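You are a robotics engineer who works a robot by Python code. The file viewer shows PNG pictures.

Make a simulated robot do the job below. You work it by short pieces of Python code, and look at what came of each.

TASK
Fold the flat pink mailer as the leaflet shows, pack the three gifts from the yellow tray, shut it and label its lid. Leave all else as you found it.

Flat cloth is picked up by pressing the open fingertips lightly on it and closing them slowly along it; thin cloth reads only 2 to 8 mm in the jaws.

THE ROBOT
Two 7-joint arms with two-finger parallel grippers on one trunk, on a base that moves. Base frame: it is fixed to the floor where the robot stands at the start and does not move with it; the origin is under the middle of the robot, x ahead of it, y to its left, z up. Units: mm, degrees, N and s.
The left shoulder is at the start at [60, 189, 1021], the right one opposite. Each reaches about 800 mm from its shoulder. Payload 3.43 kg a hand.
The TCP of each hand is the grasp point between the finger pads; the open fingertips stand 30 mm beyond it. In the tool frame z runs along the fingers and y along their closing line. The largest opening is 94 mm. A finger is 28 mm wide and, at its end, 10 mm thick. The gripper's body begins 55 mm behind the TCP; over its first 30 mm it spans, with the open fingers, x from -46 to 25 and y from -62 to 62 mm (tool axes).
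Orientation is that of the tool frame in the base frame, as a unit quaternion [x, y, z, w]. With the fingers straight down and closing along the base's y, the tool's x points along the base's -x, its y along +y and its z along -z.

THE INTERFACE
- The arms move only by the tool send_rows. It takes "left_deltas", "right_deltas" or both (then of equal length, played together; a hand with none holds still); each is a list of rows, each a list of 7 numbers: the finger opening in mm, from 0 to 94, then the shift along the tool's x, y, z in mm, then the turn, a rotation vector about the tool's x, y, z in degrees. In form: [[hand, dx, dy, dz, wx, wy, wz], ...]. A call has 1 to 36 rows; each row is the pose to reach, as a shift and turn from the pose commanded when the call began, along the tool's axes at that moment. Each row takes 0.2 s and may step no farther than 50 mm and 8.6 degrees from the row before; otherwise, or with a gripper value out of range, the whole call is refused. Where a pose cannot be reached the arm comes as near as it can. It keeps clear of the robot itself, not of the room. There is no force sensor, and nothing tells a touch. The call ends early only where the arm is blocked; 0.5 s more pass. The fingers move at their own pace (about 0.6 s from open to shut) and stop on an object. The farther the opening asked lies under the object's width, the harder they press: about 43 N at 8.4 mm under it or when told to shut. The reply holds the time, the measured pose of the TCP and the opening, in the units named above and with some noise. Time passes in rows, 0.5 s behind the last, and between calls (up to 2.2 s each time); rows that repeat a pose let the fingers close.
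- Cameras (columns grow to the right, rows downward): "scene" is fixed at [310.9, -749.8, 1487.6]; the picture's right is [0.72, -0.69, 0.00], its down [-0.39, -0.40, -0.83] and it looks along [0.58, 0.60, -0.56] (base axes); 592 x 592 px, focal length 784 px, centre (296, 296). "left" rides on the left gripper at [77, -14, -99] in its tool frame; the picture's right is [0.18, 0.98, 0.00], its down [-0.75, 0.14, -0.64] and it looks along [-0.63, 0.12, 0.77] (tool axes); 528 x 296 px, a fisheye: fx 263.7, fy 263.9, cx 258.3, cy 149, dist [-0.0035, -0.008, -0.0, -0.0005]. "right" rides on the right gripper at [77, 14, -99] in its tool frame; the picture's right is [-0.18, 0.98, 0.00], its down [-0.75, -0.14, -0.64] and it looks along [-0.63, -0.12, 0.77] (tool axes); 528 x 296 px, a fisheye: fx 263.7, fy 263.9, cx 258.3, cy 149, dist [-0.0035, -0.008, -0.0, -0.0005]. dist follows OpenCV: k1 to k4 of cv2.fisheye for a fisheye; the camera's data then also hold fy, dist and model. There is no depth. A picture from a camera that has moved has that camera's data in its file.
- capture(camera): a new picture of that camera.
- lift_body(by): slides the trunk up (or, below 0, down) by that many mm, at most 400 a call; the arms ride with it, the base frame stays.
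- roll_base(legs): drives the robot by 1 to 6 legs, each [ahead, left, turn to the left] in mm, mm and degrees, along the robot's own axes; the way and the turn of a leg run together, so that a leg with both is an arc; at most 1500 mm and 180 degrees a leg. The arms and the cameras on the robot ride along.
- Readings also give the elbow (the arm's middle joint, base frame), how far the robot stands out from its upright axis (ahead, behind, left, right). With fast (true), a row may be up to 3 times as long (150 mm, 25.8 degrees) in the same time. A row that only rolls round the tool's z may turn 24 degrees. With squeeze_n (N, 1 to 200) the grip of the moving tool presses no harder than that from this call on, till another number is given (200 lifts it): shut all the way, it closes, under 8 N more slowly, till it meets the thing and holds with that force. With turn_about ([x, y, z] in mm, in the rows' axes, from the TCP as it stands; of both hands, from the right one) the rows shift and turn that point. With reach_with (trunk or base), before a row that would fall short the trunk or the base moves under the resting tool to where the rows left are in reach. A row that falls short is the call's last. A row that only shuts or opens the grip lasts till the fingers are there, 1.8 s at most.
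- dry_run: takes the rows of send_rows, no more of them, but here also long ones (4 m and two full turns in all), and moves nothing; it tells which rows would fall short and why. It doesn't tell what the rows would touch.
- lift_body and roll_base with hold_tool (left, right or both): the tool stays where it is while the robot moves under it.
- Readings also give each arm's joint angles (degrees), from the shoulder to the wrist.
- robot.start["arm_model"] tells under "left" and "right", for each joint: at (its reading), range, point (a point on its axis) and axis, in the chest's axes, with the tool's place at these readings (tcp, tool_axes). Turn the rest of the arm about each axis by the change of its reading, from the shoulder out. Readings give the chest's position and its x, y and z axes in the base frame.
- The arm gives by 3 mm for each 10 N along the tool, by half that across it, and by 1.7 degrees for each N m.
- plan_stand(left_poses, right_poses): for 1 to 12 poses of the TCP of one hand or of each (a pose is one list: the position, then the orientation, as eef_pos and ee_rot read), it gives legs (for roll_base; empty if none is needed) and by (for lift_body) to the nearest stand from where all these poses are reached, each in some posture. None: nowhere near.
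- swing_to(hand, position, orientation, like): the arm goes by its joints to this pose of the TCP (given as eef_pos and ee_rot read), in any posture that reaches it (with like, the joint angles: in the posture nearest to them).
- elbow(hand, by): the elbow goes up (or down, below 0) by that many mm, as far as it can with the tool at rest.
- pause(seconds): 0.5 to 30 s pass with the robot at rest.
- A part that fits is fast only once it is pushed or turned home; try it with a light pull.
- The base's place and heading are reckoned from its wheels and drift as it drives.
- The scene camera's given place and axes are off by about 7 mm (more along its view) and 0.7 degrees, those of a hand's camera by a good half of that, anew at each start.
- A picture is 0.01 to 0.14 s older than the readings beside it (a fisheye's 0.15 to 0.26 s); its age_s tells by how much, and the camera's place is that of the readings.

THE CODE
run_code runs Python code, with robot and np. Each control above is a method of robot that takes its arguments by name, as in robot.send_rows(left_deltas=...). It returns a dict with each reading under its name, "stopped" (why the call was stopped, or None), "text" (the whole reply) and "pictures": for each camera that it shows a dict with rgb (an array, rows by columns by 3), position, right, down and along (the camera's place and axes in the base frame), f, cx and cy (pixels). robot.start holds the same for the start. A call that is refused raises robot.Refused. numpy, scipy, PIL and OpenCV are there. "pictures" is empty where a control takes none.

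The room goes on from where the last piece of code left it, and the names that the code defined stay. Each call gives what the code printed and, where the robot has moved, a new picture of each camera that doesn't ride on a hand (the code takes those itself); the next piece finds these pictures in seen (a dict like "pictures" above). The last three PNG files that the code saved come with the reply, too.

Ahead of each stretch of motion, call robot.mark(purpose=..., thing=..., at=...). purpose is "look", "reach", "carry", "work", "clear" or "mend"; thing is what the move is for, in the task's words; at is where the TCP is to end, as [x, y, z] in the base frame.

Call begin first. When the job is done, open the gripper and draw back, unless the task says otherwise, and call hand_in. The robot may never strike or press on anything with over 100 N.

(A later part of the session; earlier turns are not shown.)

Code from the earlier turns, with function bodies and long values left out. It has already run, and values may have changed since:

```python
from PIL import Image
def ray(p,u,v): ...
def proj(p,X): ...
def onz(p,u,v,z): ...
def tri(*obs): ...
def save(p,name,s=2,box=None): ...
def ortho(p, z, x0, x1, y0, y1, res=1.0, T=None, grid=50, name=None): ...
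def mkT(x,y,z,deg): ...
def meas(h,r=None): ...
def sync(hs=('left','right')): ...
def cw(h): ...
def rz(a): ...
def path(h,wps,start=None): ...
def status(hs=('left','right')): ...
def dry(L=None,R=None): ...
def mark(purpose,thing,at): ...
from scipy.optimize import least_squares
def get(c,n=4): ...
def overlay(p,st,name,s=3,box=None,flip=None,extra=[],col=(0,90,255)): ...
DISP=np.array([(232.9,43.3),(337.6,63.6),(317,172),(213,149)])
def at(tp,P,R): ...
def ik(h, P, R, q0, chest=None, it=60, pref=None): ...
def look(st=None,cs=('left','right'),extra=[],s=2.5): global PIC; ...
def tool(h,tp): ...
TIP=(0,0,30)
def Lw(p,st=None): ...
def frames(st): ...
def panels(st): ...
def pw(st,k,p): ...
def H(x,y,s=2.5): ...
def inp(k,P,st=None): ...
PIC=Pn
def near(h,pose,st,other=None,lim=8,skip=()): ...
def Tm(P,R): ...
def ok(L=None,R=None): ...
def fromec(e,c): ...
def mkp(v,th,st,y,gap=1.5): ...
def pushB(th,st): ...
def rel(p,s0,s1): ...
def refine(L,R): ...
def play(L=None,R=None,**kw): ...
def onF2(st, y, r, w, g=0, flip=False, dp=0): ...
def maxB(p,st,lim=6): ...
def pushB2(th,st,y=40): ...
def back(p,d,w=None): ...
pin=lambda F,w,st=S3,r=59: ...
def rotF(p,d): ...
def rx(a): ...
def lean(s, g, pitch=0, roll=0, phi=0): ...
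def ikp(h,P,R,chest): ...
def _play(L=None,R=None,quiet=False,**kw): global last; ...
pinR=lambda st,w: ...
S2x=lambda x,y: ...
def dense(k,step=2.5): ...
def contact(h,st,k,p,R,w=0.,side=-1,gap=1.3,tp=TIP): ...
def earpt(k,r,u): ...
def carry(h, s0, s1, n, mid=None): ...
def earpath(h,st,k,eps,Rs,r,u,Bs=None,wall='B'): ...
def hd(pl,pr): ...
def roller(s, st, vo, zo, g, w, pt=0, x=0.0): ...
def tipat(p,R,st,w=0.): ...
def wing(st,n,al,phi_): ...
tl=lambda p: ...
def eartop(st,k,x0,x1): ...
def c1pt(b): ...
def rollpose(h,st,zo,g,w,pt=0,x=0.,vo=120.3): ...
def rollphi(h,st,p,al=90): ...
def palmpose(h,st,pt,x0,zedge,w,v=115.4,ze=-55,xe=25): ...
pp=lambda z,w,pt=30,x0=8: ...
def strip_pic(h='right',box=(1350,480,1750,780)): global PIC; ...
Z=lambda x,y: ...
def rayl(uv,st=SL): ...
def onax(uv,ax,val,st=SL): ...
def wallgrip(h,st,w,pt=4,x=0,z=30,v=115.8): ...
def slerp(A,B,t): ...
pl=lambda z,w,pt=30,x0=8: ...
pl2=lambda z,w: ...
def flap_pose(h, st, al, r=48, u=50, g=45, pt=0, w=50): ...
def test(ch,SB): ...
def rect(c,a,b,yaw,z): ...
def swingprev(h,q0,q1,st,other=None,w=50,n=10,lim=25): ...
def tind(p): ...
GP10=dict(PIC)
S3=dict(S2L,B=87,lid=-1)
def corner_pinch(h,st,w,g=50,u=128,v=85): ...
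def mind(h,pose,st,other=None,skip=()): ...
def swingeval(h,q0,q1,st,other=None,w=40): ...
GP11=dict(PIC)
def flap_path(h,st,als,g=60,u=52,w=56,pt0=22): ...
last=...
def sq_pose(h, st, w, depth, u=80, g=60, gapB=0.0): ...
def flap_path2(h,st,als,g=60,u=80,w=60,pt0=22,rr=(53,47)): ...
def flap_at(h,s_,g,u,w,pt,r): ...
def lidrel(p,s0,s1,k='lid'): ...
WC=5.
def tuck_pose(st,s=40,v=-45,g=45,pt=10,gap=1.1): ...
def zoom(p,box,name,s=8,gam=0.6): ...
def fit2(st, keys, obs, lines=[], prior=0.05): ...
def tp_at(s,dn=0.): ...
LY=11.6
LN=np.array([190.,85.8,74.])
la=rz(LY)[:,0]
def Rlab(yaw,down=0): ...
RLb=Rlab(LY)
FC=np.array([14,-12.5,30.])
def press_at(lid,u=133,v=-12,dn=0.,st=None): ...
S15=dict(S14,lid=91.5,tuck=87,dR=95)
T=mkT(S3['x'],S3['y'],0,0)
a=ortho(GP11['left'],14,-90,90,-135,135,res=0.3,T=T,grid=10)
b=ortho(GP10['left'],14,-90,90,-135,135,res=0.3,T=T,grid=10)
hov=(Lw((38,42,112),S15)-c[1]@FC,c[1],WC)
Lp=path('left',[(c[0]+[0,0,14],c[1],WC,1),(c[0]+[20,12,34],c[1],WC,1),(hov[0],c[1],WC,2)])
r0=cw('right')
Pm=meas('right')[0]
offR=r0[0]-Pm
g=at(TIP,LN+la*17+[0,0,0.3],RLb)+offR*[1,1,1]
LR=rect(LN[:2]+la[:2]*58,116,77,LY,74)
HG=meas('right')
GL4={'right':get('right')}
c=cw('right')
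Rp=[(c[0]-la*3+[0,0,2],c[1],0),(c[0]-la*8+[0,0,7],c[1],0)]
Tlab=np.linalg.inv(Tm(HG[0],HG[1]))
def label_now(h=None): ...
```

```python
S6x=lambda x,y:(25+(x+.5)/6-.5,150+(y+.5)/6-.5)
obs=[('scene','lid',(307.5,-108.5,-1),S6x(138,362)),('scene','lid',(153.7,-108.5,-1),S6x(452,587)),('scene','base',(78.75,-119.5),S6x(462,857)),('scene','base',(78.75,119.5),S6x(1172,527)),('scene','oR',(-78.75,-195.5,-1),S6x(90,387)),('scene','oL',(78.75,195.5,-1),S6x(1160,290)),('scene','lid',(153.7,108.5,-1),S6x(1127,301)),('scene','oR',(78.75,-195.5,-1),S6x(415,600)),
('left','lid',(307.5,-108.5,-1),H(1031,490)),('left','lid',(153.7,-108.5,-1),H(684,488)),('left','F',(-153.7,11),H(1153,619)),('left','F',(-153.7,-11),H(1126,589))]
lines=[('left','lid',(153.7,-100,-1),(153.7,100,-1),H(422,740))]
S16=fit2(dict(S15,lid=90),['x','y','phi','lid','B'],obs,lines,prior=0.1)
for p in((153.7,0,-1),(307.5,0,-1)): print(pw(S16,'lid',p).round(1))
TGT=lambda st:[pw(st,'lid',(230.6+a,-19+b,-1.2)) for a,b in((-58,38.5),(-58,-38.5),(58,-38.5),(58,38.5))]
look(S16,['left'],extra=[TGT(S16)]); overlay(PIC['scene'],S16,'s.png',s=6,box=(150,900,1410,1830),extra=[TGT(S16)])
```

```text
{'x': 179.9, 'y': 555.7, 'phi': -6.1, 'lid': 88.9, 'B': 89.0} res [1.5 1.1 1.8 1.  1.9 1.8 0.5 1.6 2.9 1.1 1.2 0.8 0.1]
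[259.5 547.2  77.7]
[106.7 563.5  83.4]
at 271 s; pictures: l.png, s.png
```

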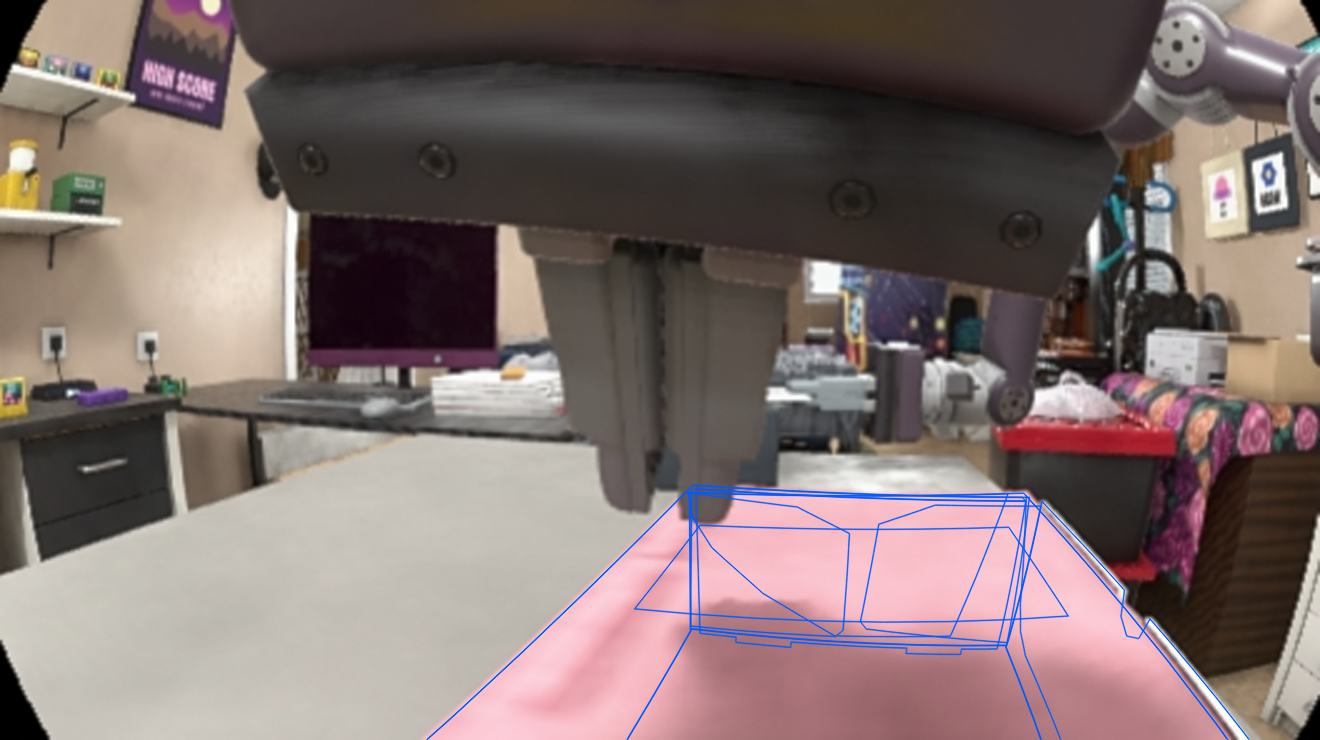

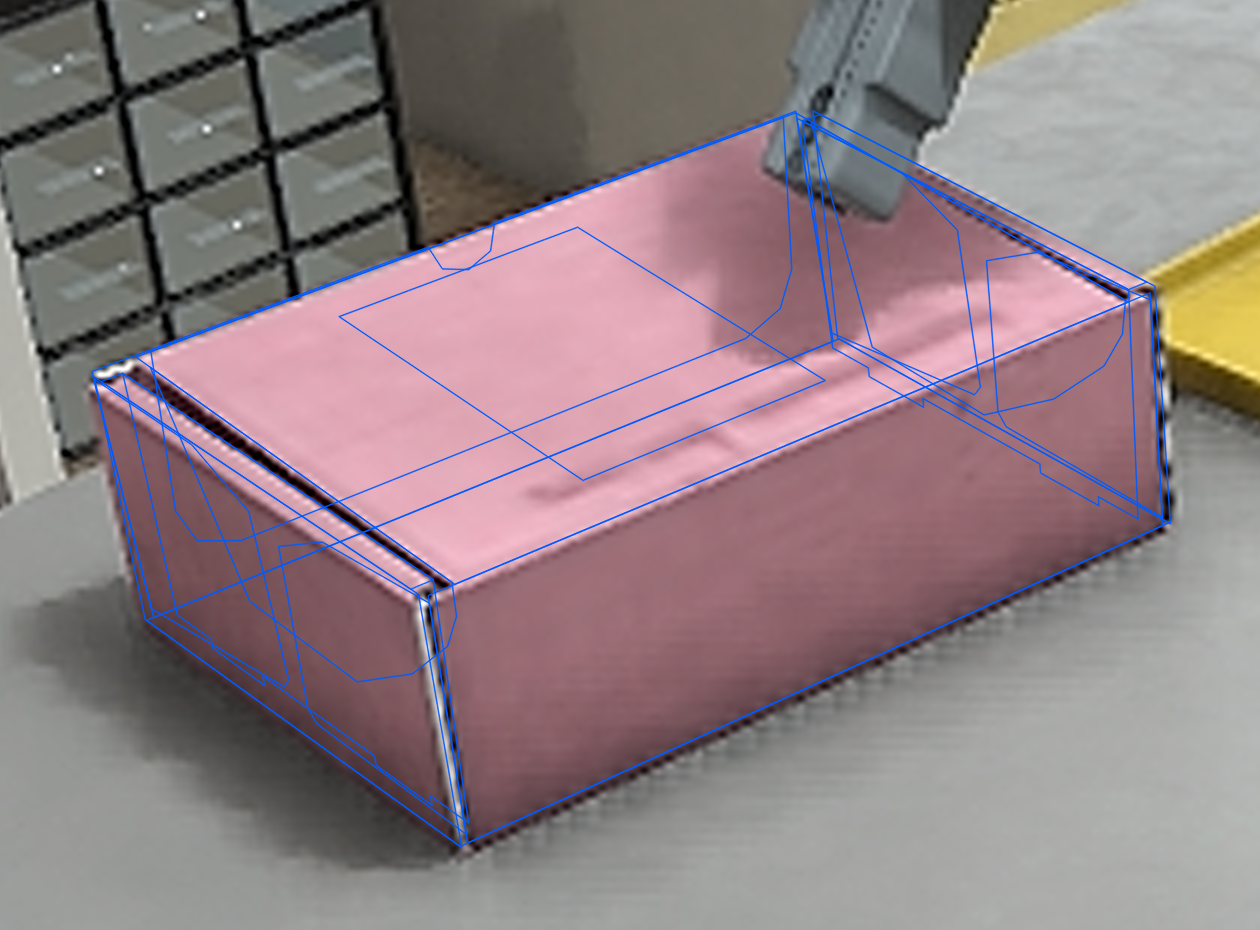

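```python
S16['phi']=-5.8
FE=Tlab[:3,:3]@(LN+la*116)+Tlab[:3,3]; print('far edge in tool',FE.round(1))
RPl=Rlab(S16['phi'],11.5); FEW=pw(S16,'lid',(153.7+18.85,-19,-1.3)); PPl=FEW-RPl@FE; print(FEW.round(1),PPl.round(1))
c=cw('right')
Rp=path('right',[(c[0]+[-14,2,24],Rlab(10,2),0,1),((130,170,135),Rlab(7,6),0,3),((PPl[0]-5,400,140),Rlab(-1,10),0,5),(PPl+[-2,-18,28],RPl,0,3),(PPl+[0,0,9],RPl,0,2)])
q=np.array(last['right_joint angles'])
for p in Rp:
    q,e=ik('right',p[0],p[1],q); lz=min(v[2] for v in label_now(p)); print(p[0].round(),q.round(),round(e,1),round(lz),near('right',p,S16,cw('left'),lim=12))
dry(None,Rp+[(PPl,RPl,0),back((PPl,RPl,0),45)])
print(near('right',(PPl,RPl,1),S16,cw('left'),lim=12))
```

```text
far edge in tool [ -0.2  -0.5 126.6]
[238.9 530.6  78.7] [115.6 543.3 104.4]
[157.  85. 105.] [ 55.  57.  34.  78. -68. -84. 100.] 0.0 100 
[148. 113. 115.] [ 53.  52.  35.  88. -65. -84.  95.] 0.0 107 
[139. 142. 125.] [ 52.  48.  34.  98. -61. -86.  90.] 0.0 114 
[130. 170. 135.] [ 49.  46.  33. 107. -57. -87.  85.] 0.0 121 
[126. 216. 136.] [ 42.  45.  33. 116. -49. -93.  79.] 0.0 120 
[122. 262. 137.] [  33.   46.   33.  124.  -38. -100.   76.] 0.0 120 
[118. 308. 138.] [  19.   47.   33.  129.  -24. -108.   78.] 0.0 119 
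[115. 354. 139.] [   3.   48.   32.  132.   -5. -114.   87.] 0.0 118 
[111. 400. 140.] [ -15.   48.   31.  133.   16. -112.   98.] 0.0 118 
[112. 442. 137.] [ -30.   48.   29.  131.   31. -104.  104.] 0.0 114 
[113. 484. 135.] [-41.  47.  27. 128.  43. -95. 105.] 0.0 110 
[114. 525. 132.] [-49.  47.  25. 122.  52. -87. 101.] 0.0 107 
[115. 534. 123.] [-51.  48.  27. 118.  53. -86. 101.] 0.0 97 
[116. 543. 113.] [-52.  49.  28. 115.  54. -86. 100.] 0.0 88 
16 rows: right hand would fall short: row 16 (row 16: the arm would meet the robot's body; short by 22.0 mm and 0.0 degrees; the last pose is in reach with the trunk moved by -100.0 mm; with reach_with the robot looks for a place from which the rows are in reach)
tip-/lid:7 fin-/lid:7 fin-/tuck:8
at 271 s; pictures: scene
```

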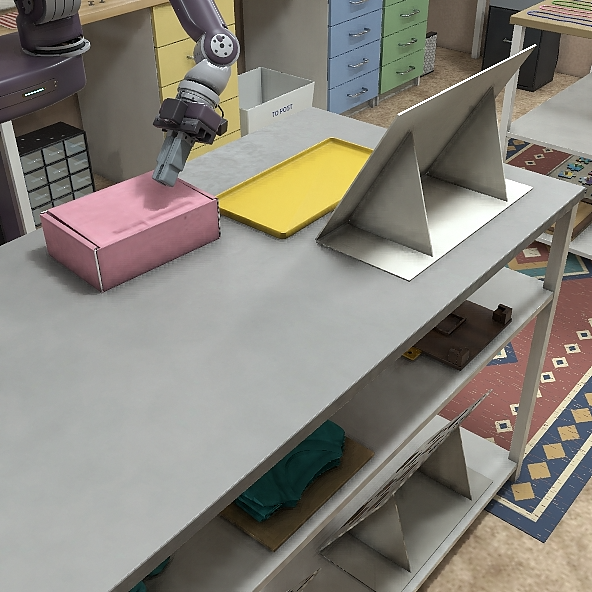

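```python
c=cw('right'); mark('carry','label',c[0]+[-60,8,40])
play(None,path('right',[(c[0]+[0,8,40],Rlab(10,3),0,2)]),quiet=True)
last=robot.roll_base(legs=[[-60,0,0]],hold_tool='left'); print(last['stopped']); sync(); status()
c=cw('right')
Rp=path('right',[((PPl[0]-3,400,140),Rlab(-1,10),0,8),(PPl+[-2,-18,28],RPl,0,3),(PPl+[0,0,9],RPl,0,2)])
q=np.array(last['right_joint angles'])
for p in Rp[1::2]:
    q,e=ik('right',p[0],p[1],q); lz=min(v[2] for v in label_now(p)); print(p[0].round(),q.round(),round(e,1),round(lz),near('right',p,S16,cw('left'),lim=12))
dry(None,Rp+[(PPl,RPl,0),back((PPl,RPl,0),45)])
look(S16,['left','right'],extra=[label_now()])
```

```text
None
left at [229.2 603.8 142.7] err [0. 0. 0.] rot err [0. 0. 0.] w 5.4 q [2.5, 56.8, 3.3, 75.5, -120.2, -55.0, 47.9]
right at [112.2  92.  122.9] err [0. 0. 0.] rot err [0. 0. 0.] w 0.8 q [52.8, 52.6, 34.5, 80.2, -65.7, -81.8, 101.7]
chest [-362.5  557.4  319.4] t 273.6
[112. 169. 127.] [ 44.  47.  36.  97. -53. -85.  90.] 0.0 116 
[112. 246. 131.] [ 30.  45.  35. 111. -36. -92.  84.] 0.0 116 
[113. 323. 136.] [ 11.  44.  33. 120. -15. -99.  86.] 0.0 117 
[113. 400. 140.] [-11.  44.  30. 124.  10. -97.  93.] 0.0 118 
[113. 484. 135.] [-32.  45.  27. 119.  34. -88.  96.] 0.0 110 
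[115. 534. 123.] [-42.  48.  26. 111.  45. -82.  93.] 0.0 97 
15 rows: every row is in reach
at 274 s; pictures: scene, l.png, r.png
```

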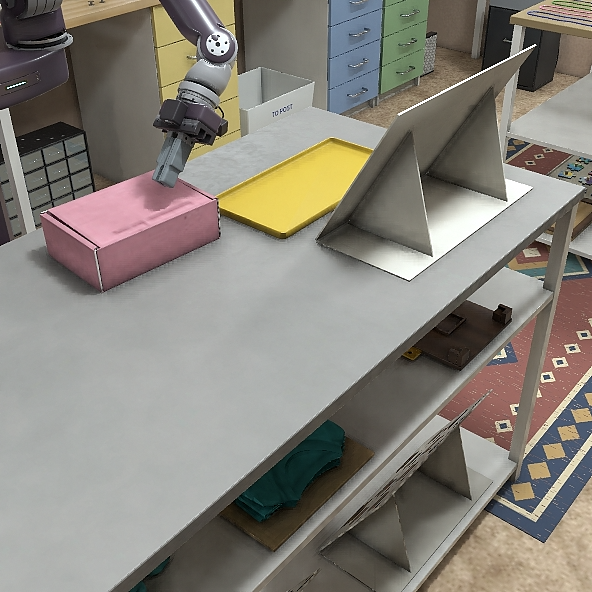

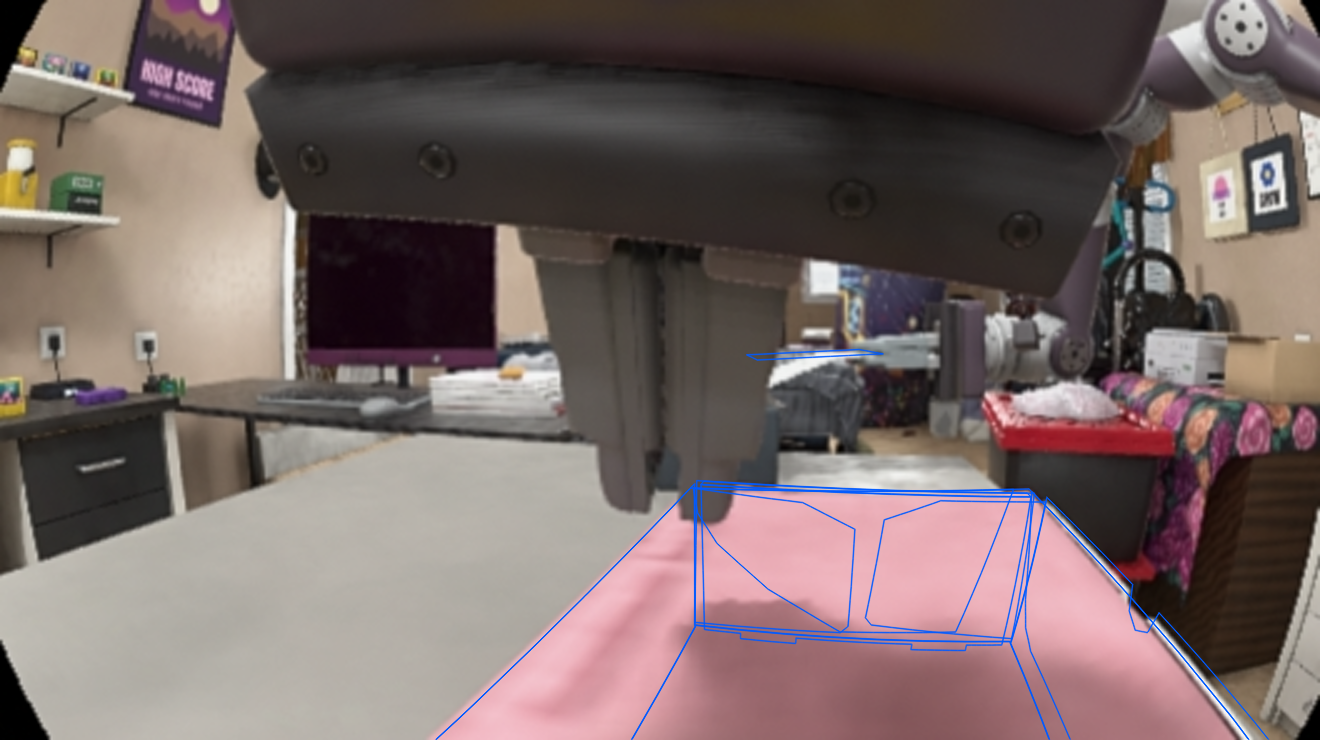

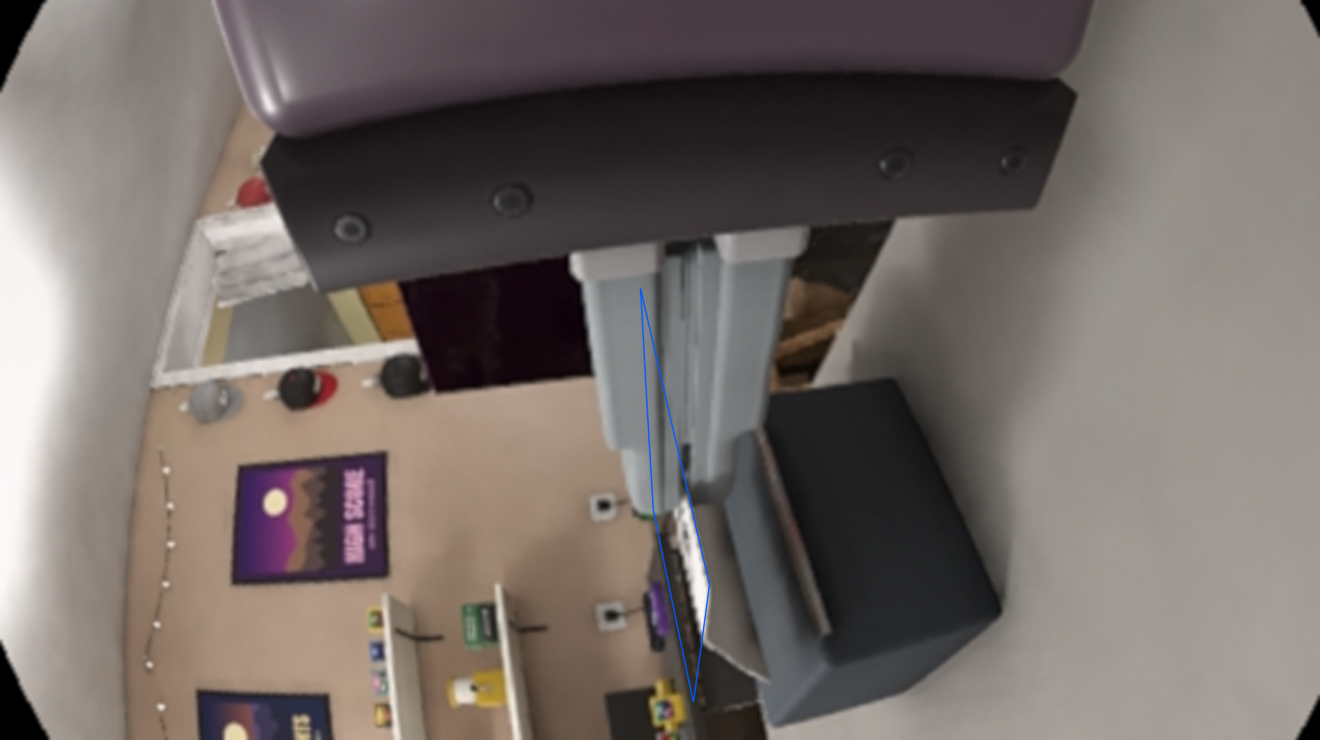

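```python
def edge_pts(p,pts,x=38.3,h=None):
    P,R,_=h or meas('right'); out=[]
    for a in pts:
        o,d=ray(p,*H(*a)); ot=R.T@(o-P); dt=R.T@d; t=(x-ot[0])/dt[0]; q=ot+dt*t; out.append(q); print(a,'tool',q.round(1),'W',(P+R@q).round(1))
    return np.array(out)
GL5=dict(PIC)
E=edge_pts(PIC['right'],[(708,585),(706,612),(705,638),(716,650),(735,663),(752,673),(768,680)])
print('length',np.linalg.norm(np.diff(E,axis=0),axis=1).sum())
zoom(get('right',12),(250,180,340,296),'z.png',s=9,gam=0.9); zoom(get('left',12),(290,120,380,180),'y.png',s=12,gam=1.3)
```

```text
(708, 585) tool [38.3 -0.  11.2] W [116.5 131.7 122.4]
(706, 612) tool [38.3 -0.3 26.9] W [132.  134.4 121.2]
(705, 638) tool [38.3 -1.  46.5] W [151.2 137.8 119.6]
(716, 650) tool [38.3 -4.3 59.7] W [164.1 140.1 115.6]
(735, 663) tool [ 38.3 -10.7  78.8] W [182.5 143.4 108.1]
(752, 673) tool [ 38.3 -17.6  97.7] W [200.8 146.6 100.3]
(768, 680) tool [ 38.3 -25.  115.2] W [217.6 149.6  92. ]
length 108.27407390228743
at 274 s; pictures: z.png, y.png
```

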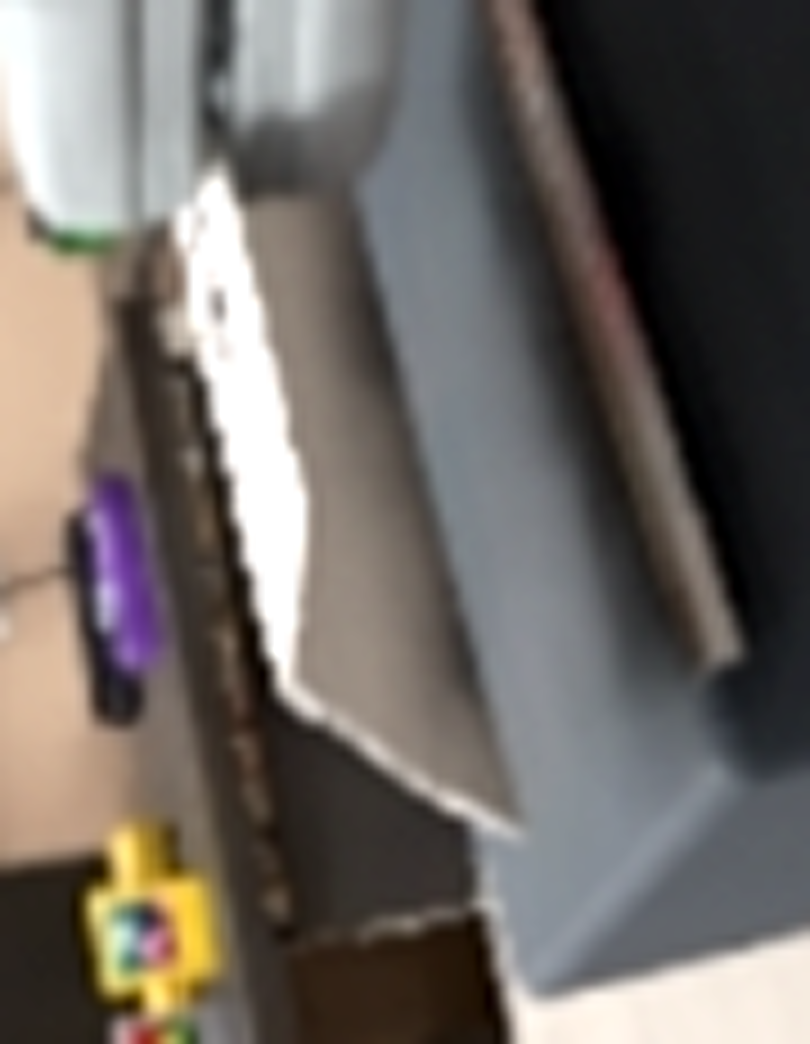

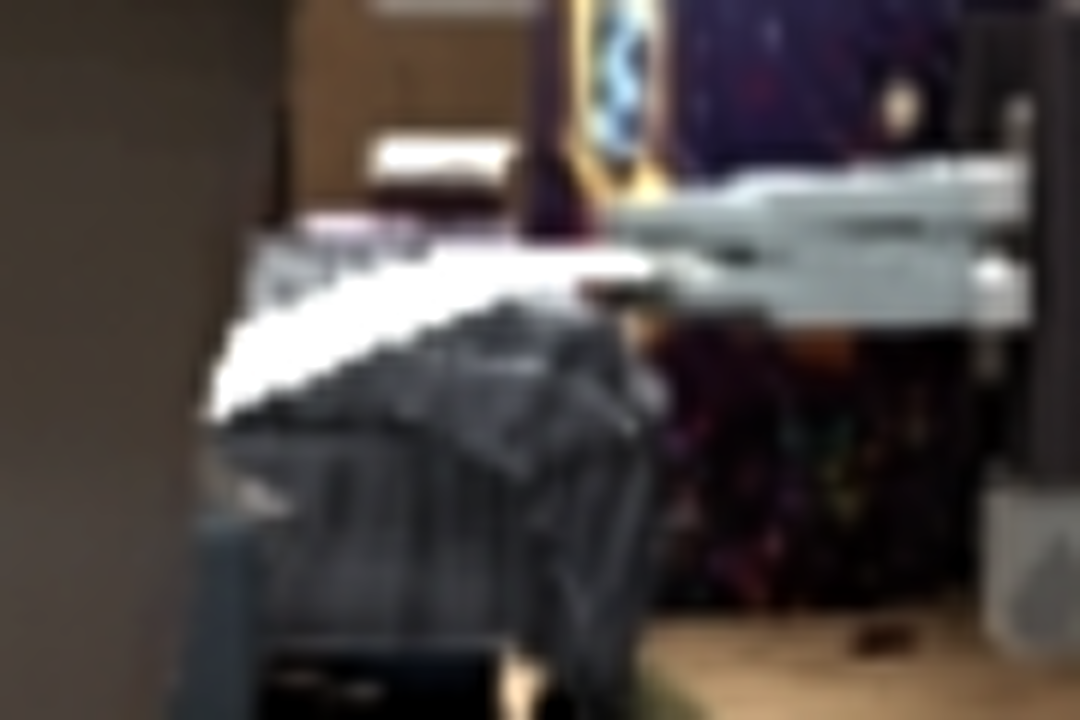

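```python
FD=np.array([0,-27.,121.]); RH=Rlab(S16['phi'],2); PH=FEW+[0,0,11]-RH@FD; print(PH)
c=cw('right')
Rp=path('right',[((114,130,142),Rlab(8,2),0,1),((PH[0]-3,420,146),Rlab(-2,1),0,8),(PH+[-2,-45,14],RH,0,2),(PH+[0,-12,3],RH,0,1),(PH,RH,0,1)])
wr=[near('right',p,S16,cw('left'),lim=10) for p in Rp]; print(wr)
if not any(wr) and ok(None,Rp):
    mark('carry','label',PH); play(None,Rp)
look(S16,['left','right'],extra=[TGT(S16)]); overlay(PIC['scene'],None,'s.png',s=6,box=(0,800,1410,1830),extra=[TGT(S16),panels(S16)['lid']])
```

```text
[119.6 542.7 120.9]
['', '', '', '', '', '', '', '', '', '', '', '', '']
left at [228.8 606.2 144.2] err [-0.4  2.3  1.5] rot err [-0.2 -0.1  0. ] w 5.4 q [2.5, 56.6, 3.3, 75.6, -120.1, -54.9, 47.8]
right at [118.6 543.5 120.1] err [-0.9  0.7 -0.8] rot err [-0.2 -0.   0.1] w 0.8 q [-43.0, 44.3, 45.8, 91.3, 46.9, -89.2, 90.9]
chest [-362.   558.8  319.5] t 277.3
at 277 s; pictures: scene, l.png, r.png, s.png
```

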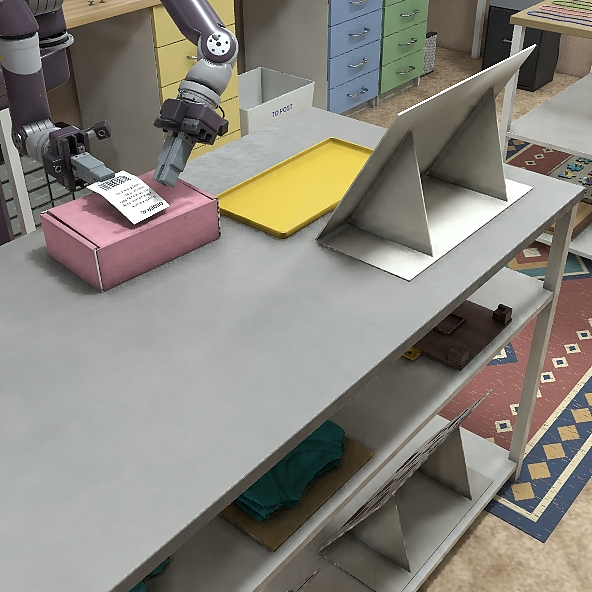

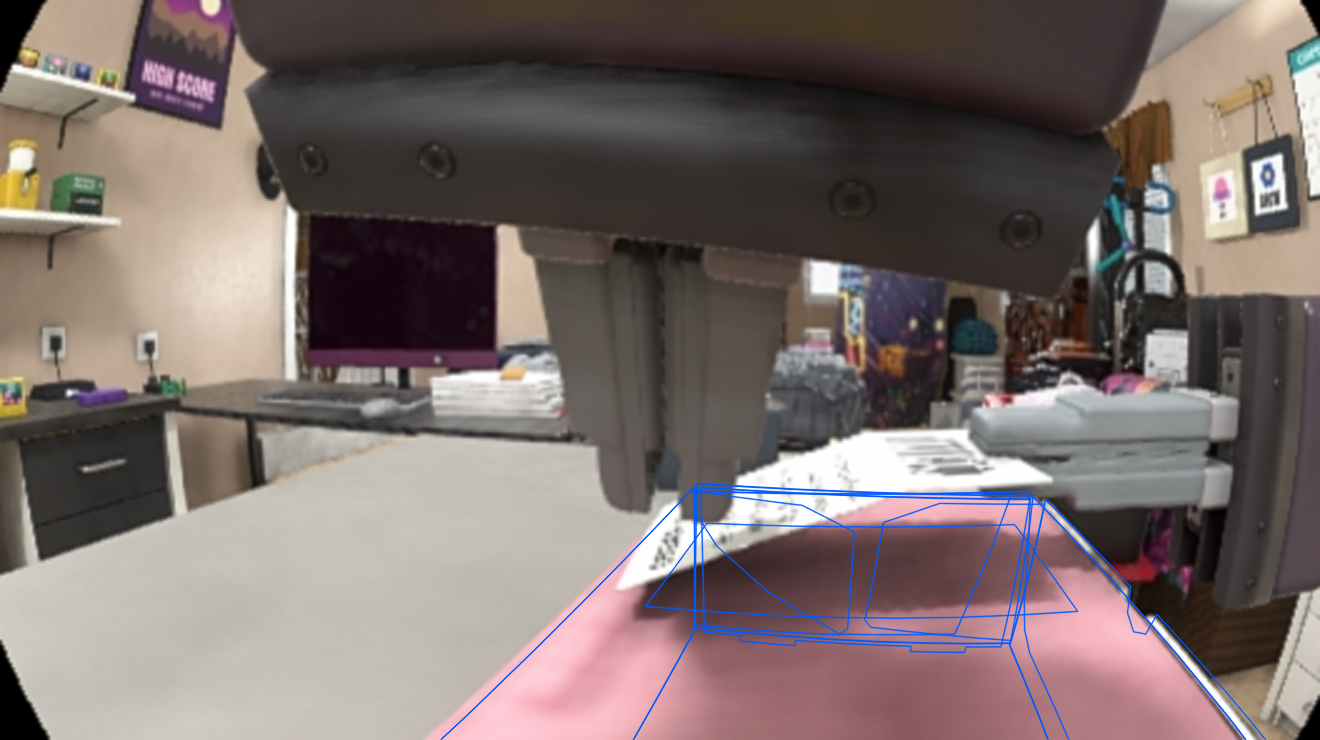

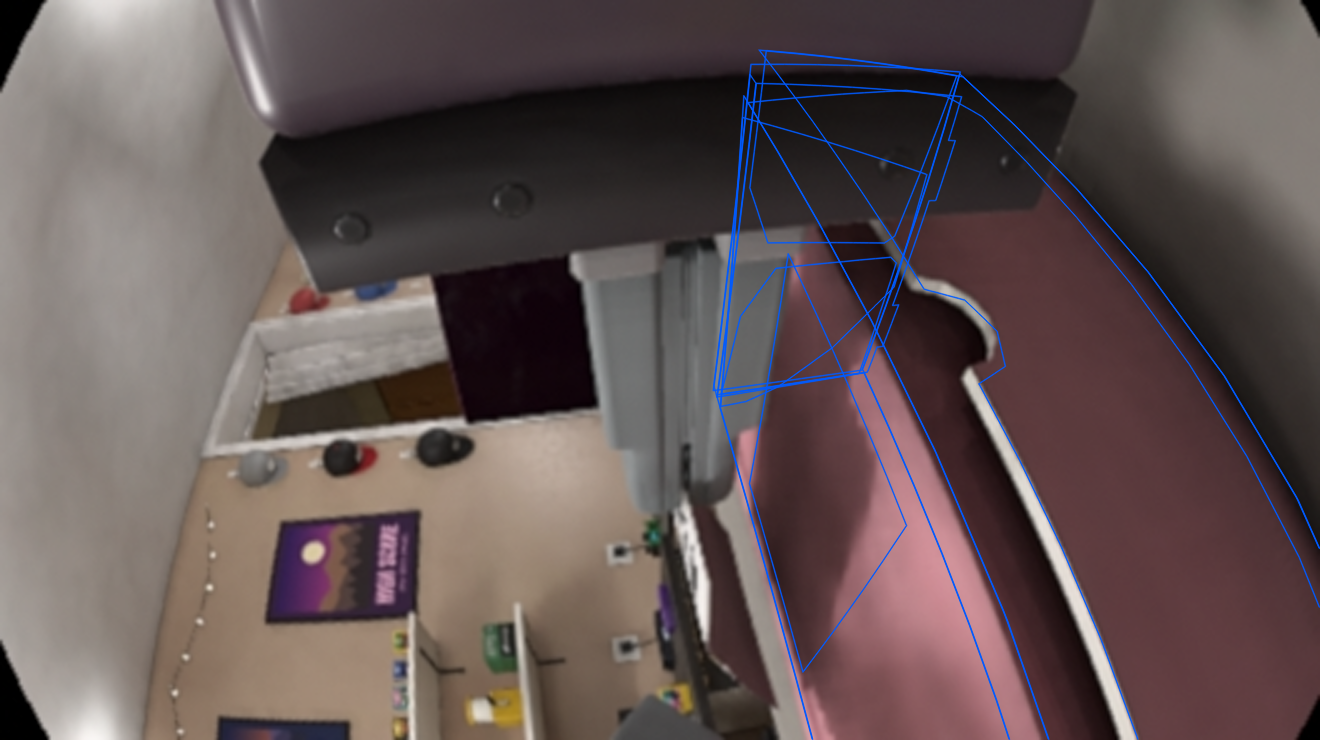

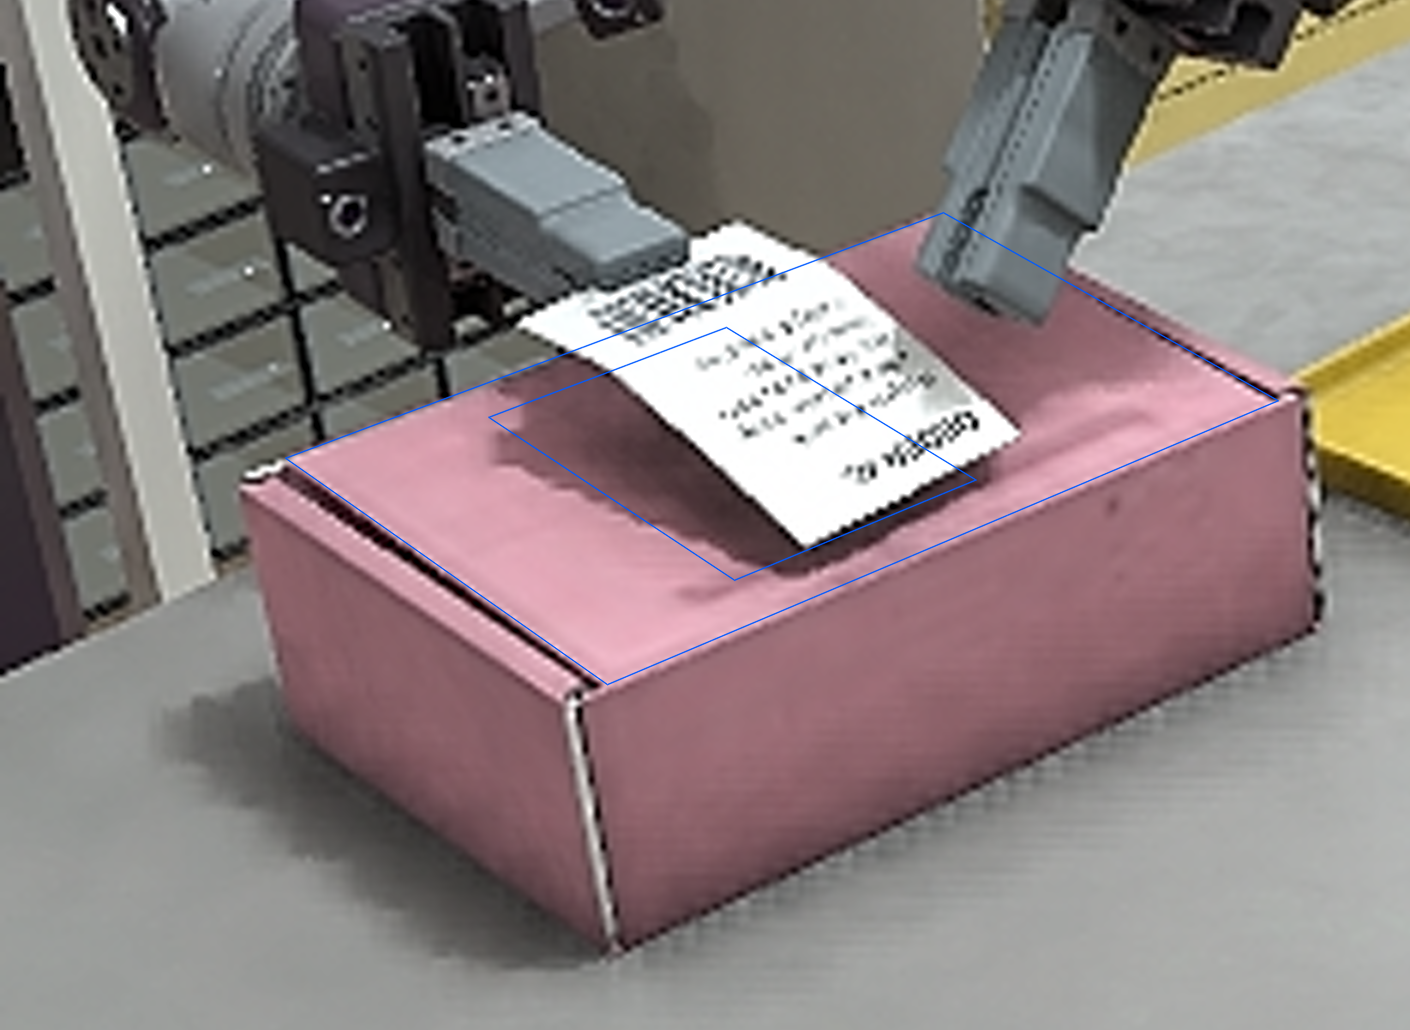

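```python
S6y=lambda x,y:((x+.5)/6-.5,(800+y+.5)/6-.5); GL6=dict(PIC)
obs=[('scene','lid',(307.5,-108.5,-1),S6y(288,462)),('scene','lid',(153.7,-108.5,-1),S6y(602,687)),('scene','base',(78.75,-119.5),S6y(612,957)),('scene','base',(78.75,119.5),S6y(1322,627)),('scene','oR',(-78.75,-195.5,-1),S6y(240,487)),('scene','oL',(78.75,195.5,-1),S6y(1310,390)),('scene','lid',(153.7,108.5,-1),S6y(1277,401)),('scene','oR',(78.75,-195.5,-1),S6y(565,700)),
('left','F',(-153.7,11),H(1153,619)),('left','F',(-153.7,-11),H(1126,589)),('right','F',(-153.7,11),H(966,376)),('right','F',(-153.7,-11),H(912,285))]
lines=[('left','lid',(153.7,-100,-1),(153.7,100,-1),H(424,740)),('left','lid',(153.7,-100,-1),(153.7,100,-1),H(610,566)),('right','lid',(307.5,-100,-1),(307.5,100,-1),H(1040,740)),('right','lid',(307.5,-100,-1),(307.5,100,-1),H(818,228))]
S17=fit2(S16,['x','y','phi','lid','F'],obs,lines,prior=0.1)
def lidxy(X,st): q=inp('lid',X,st); return np.array([230.6-q[0],q[1],-q[2]-1.05]).round(1)
for n,o in [('FL s+l',[(PIC['scene'],*S6y(1021,433)),(PIC['left'],*H(615,588))]),('FL s+r',[(PIC['scene'],*S6y(1021,433)),(PIC['right'],*H(773,704))]),('FL l+r',[(PIC['left'],*H(615,588)),(PIC['right'],*H(773,704))]),('FR s+l',[(PIC['scene'],*S6y(806,549)),(PIC['left'],*H(668,503))]),('NL s+l',[(PIC['scene'],*S6y(739,219)),(PIC['left'],*H(1053,482))]),('NL s+r',[(PIC['scene'],*S6y(739,219)),(PIC['right'],*H(708,585))])]:
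    X,e=tri(*o); print(n,lidxy(X,S17),e)
P,R,_=meas('right')
for n,a,z in(('NL',(739,219),P[2]-0.4),('NR',(514,322),P[2]-0.4)): print(n,lidxy(onz(PIC['scene'],*S6y(*a),z),S17))
print('by hand',[lidxy(P+R@np.array(t),S17) for t in((38.5,0,11.2),(-38.5,0,11.2),(38.5,-27,121),(-38.5,-27,121))])
```

```text
{'x': 182.1, 'y': 553.3, 'phi': -5.7, 'lid': 89.3, 'F': 84.1} res [1.  0.6 0.7 0.5 0.7 1.4 0.2 0.4 3.1 2.  1.9 2.1 0.2 0.8 0.6 1.2]
FL s+l [59.1 34.9 10.8] [0.1, 0.1]
FL s+r [62.8 30.6 12.6] [1.7, 1.7]
FL l+r [60.9 30.  10.5] [1.7, 1.7]
FR s+l [ 67.7 -41.9  10.4] [1.4, 1.4]
NL s+l [-48.7  23.2  37.4] [0.9, 0.9]
NL s+r [-48.5  21.5  38.6] [1.1, 1.1]
NL [-49.2  23.2  38.2]
NR [-38.3 -55.4  38.5]
by hand [array([-55.4,  22.4,  37.9]), array([-55.3, -54.6,  38.2]), array([54.3, 22.4, 10.4]), array([ 54.3, -54.6,  10.7])]
at 277 s; pictures: none, as the robot has not moved
```

```python
LL,LW=116.,77.
def labpts(v,h):
    # v: x,z of the near edge's middle in the tool frame, turn, two bends
    P,R,_=h; x,z,ya,a1,a2=v; ax=np.array([np.sin(np.radians(ya)),0,np.cos(np.radians(ya))]); sd=np.array([ax[2],0,-ax[0]]); c=np.array([x,0,z]); L_=[];R_=[]; an=0
    for i in range(4):
        L_.append(P+R@(c+sd*LW/2)); R_.append(P+R@(c-sd*LW/2)); an+=[0,a1,a2,0][i]
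        c=c+LL/3*(ax*np.cos(np.radians(an))-np.array([0,1,0])*np.sin(np.radians(an)))
    return L_,R_
hR=meas('right')
ob=[('scene',0,0,S6y(739,219)),('scene',1,0,S6y(514,322)),('scene',0,3,S6y(1021,433)),('scene',1,3,S6y(806,549)),('scene',1,1,S6y(607,368)),('scene',0,1,S6y(832,262)),('left',0,3,H(615,588)),('left',0,0,H(1053,482)),('right',0,3,H(773,704)),('right',0,0,H(708,585))]
def rs(v):
    E_=labpts(v,hR); return np.concatenate([(proj(PIC[c],E_[s][i])[0]-uv)*(1 if c=='scene' else 0.4) for c,s,i,uv in ob])
o=least_squares(rs,[0,22,6,18,5],loss='soft_l1'); LV=o.x; print(LV.round(1),np.linalg.norm(o.fun.reshape(-1,2),axis=1).round(1))
L_,R_=labpts(LV,hR); print([lidxy(p,S17).tolist() for p in(L_[0],R_[0],L_[3],R_[3])])
overlay(PIC['scene'],None,'s.png',s=6,box=(0,800,1410,1830),extra=[L_+R_[::-1],panels(S17)['lid'],TGT(S17)]); overlay(PIC['left'],S17,'l.png',s=2.5,extra=[L_+R_[::-1]])
```

```text
[-0.9 22.6  6.8  8.4 24.5] [1.  0.3 0.3 0.8 0.3 0.6 0.4 1.1 2.2 0.8]
[[-48.6, 21.3, 37.9], [-39.5, -55.2, 38.1], [59.9, 34.2, 10.8], [69.1, -42.3, 11.0]]
at 277 s; pictures: s.png, l.png
```

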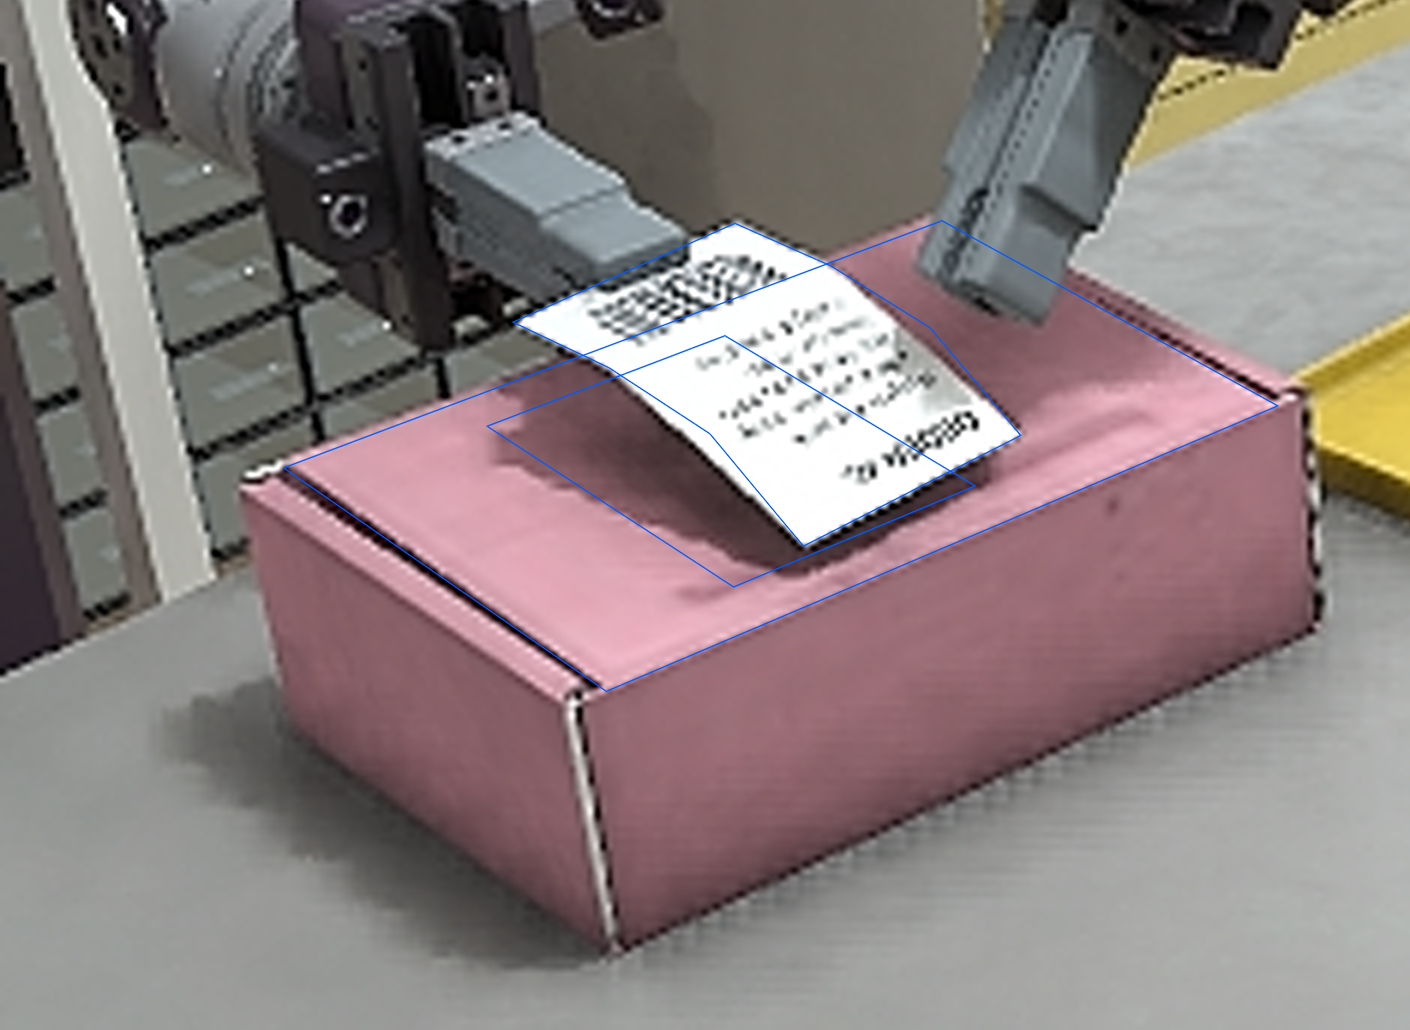

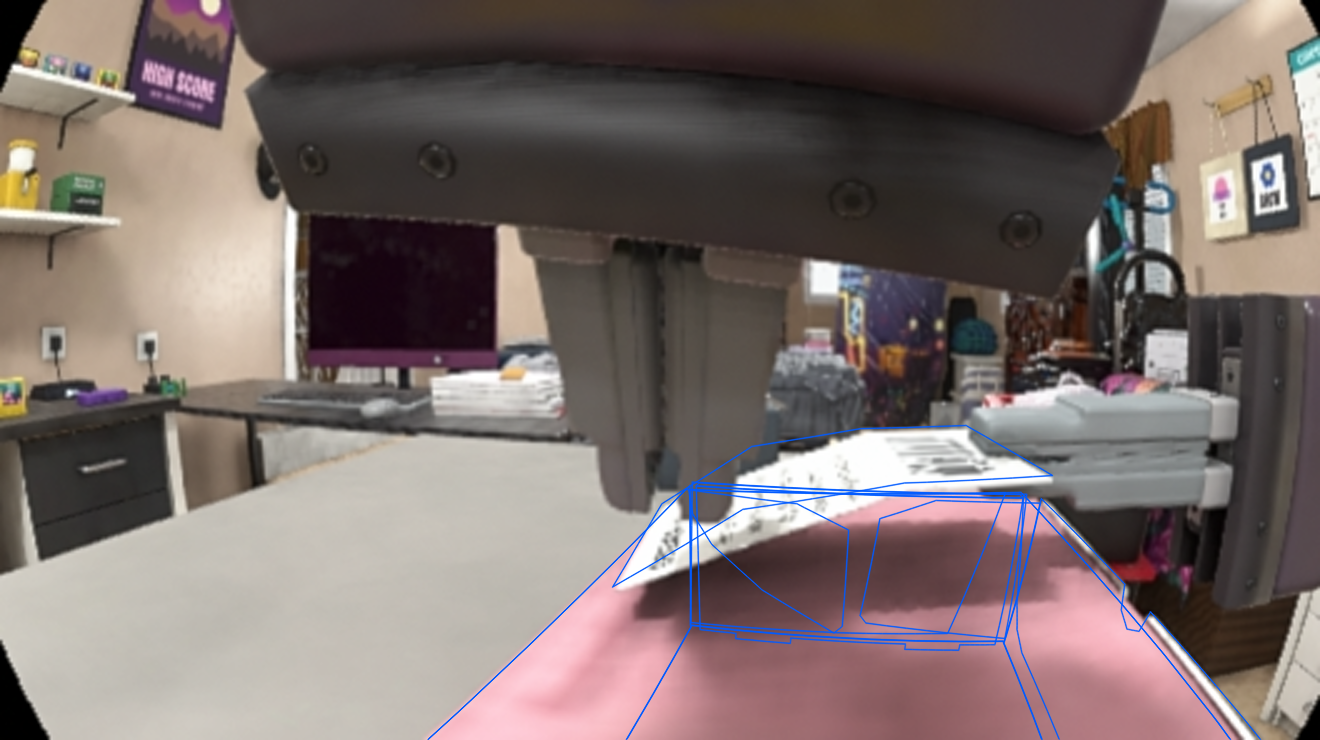

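```python
ya=np.radians(LV[2]); axT=np.array([np.sin(ya),0,np.cos(ya)]); sdT=np.array([np.cos(ya),0,-np.sin(ya)]); MT=np.c_[sdT,[0,1,0],axT]; NT=np.array([LV[0],0,LV[1]])
def lidW(x,y,h,st): return pw(st,'lid',(230.6-x,y,-1.05-h))
def labpose(xn,yn,hn,gam,st,dyaw=0.):
    Fl=frames(st)['lid'][:3,:3]; ex,ey,ez=-Fl[:,0],Fl[:,1],-Fl[:,2]
    ex,ey=ex*np.cos(np.radians(dyaw))+ey*np.sin(np.radians(dyaw)),ey*np.cos(np.radians(dyaw))-ex*np.sin(np.radians(dyaw))
    a=ex*np.cos(np.radians(gam))-ez*np.sin(np.radians(gam)); R=np.c_[ey,np.cross(a,ey),a]@MT.T
    return (lidW(xn,yn,hn,st)-R@NT,R,0)
offR=cw('right')[0]-meas('right')[0]
A=labpose(-52.4,-19,32,0.3,S17); A=(A[0]+offR,A[1],0)
L_,R_=labpts(LV,(A[0]-offR,A[1],0)); print([lidxy(p,S17).tolist() for p in(L_[0],R_[0],L_[3],R_[3])])
Rp=path('right',[(A[0]+[0,0,3],A[1],0,2),(A[0],A[1],0,1)])
if ok(None,Rp):
    mark('carry','label',A[0]); play(None,Rp)
look(S17,[]); L_,R_=labpts(LV,meas('right')); print([lidxy(p,S17).tolist() for p in(L_[0],R_[0],L_[3],R_[3])])
ex_=[[L_[0],L_[3],R_[3],R_[0]],TGT(S17)]
overlay(PIC['scene'],None,'s.png',s=6,box=(0,800,1410,1830),extra=ex_+[panels(S17)['lid']]); overlay(PIC['left'],None,'l.png',s=2.5,extra=ex_+[panels(S17)['lid']])
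```

```text
[[-52.4, 19.5, 32.0], [-52.4, -57.5, 32.0], [56.9, 19.5, 4.8], [56.9, -57.5, 4.8]]
left at [228.9 606.2 144.2] err [-0.3  2.3  1.5] rot err [-0.2 -0.1  0. ] w 5.4 q [2.5, 56.7, 3.3, 75.6, -120.1, -54.9, 47.8]
right at [111.2 546.1 114.5] err [-0.2  2.  -0.7] rot err [-0.  -0.1 -0.3] w 0.8 q [-46.9, 46.8, 44.1, 88.1, 57.8, -87.6, 88.9]
chest [-362.   558.8  319.5] t 278.2
[[-51.6, 20.7, 32.2], [-51.9, -56.3, 32.1], [57.7, 20.2, 5.1], [57.3, -56.8, 5.1]]
at 278 s; pictures: scene, s.png, l.png
```

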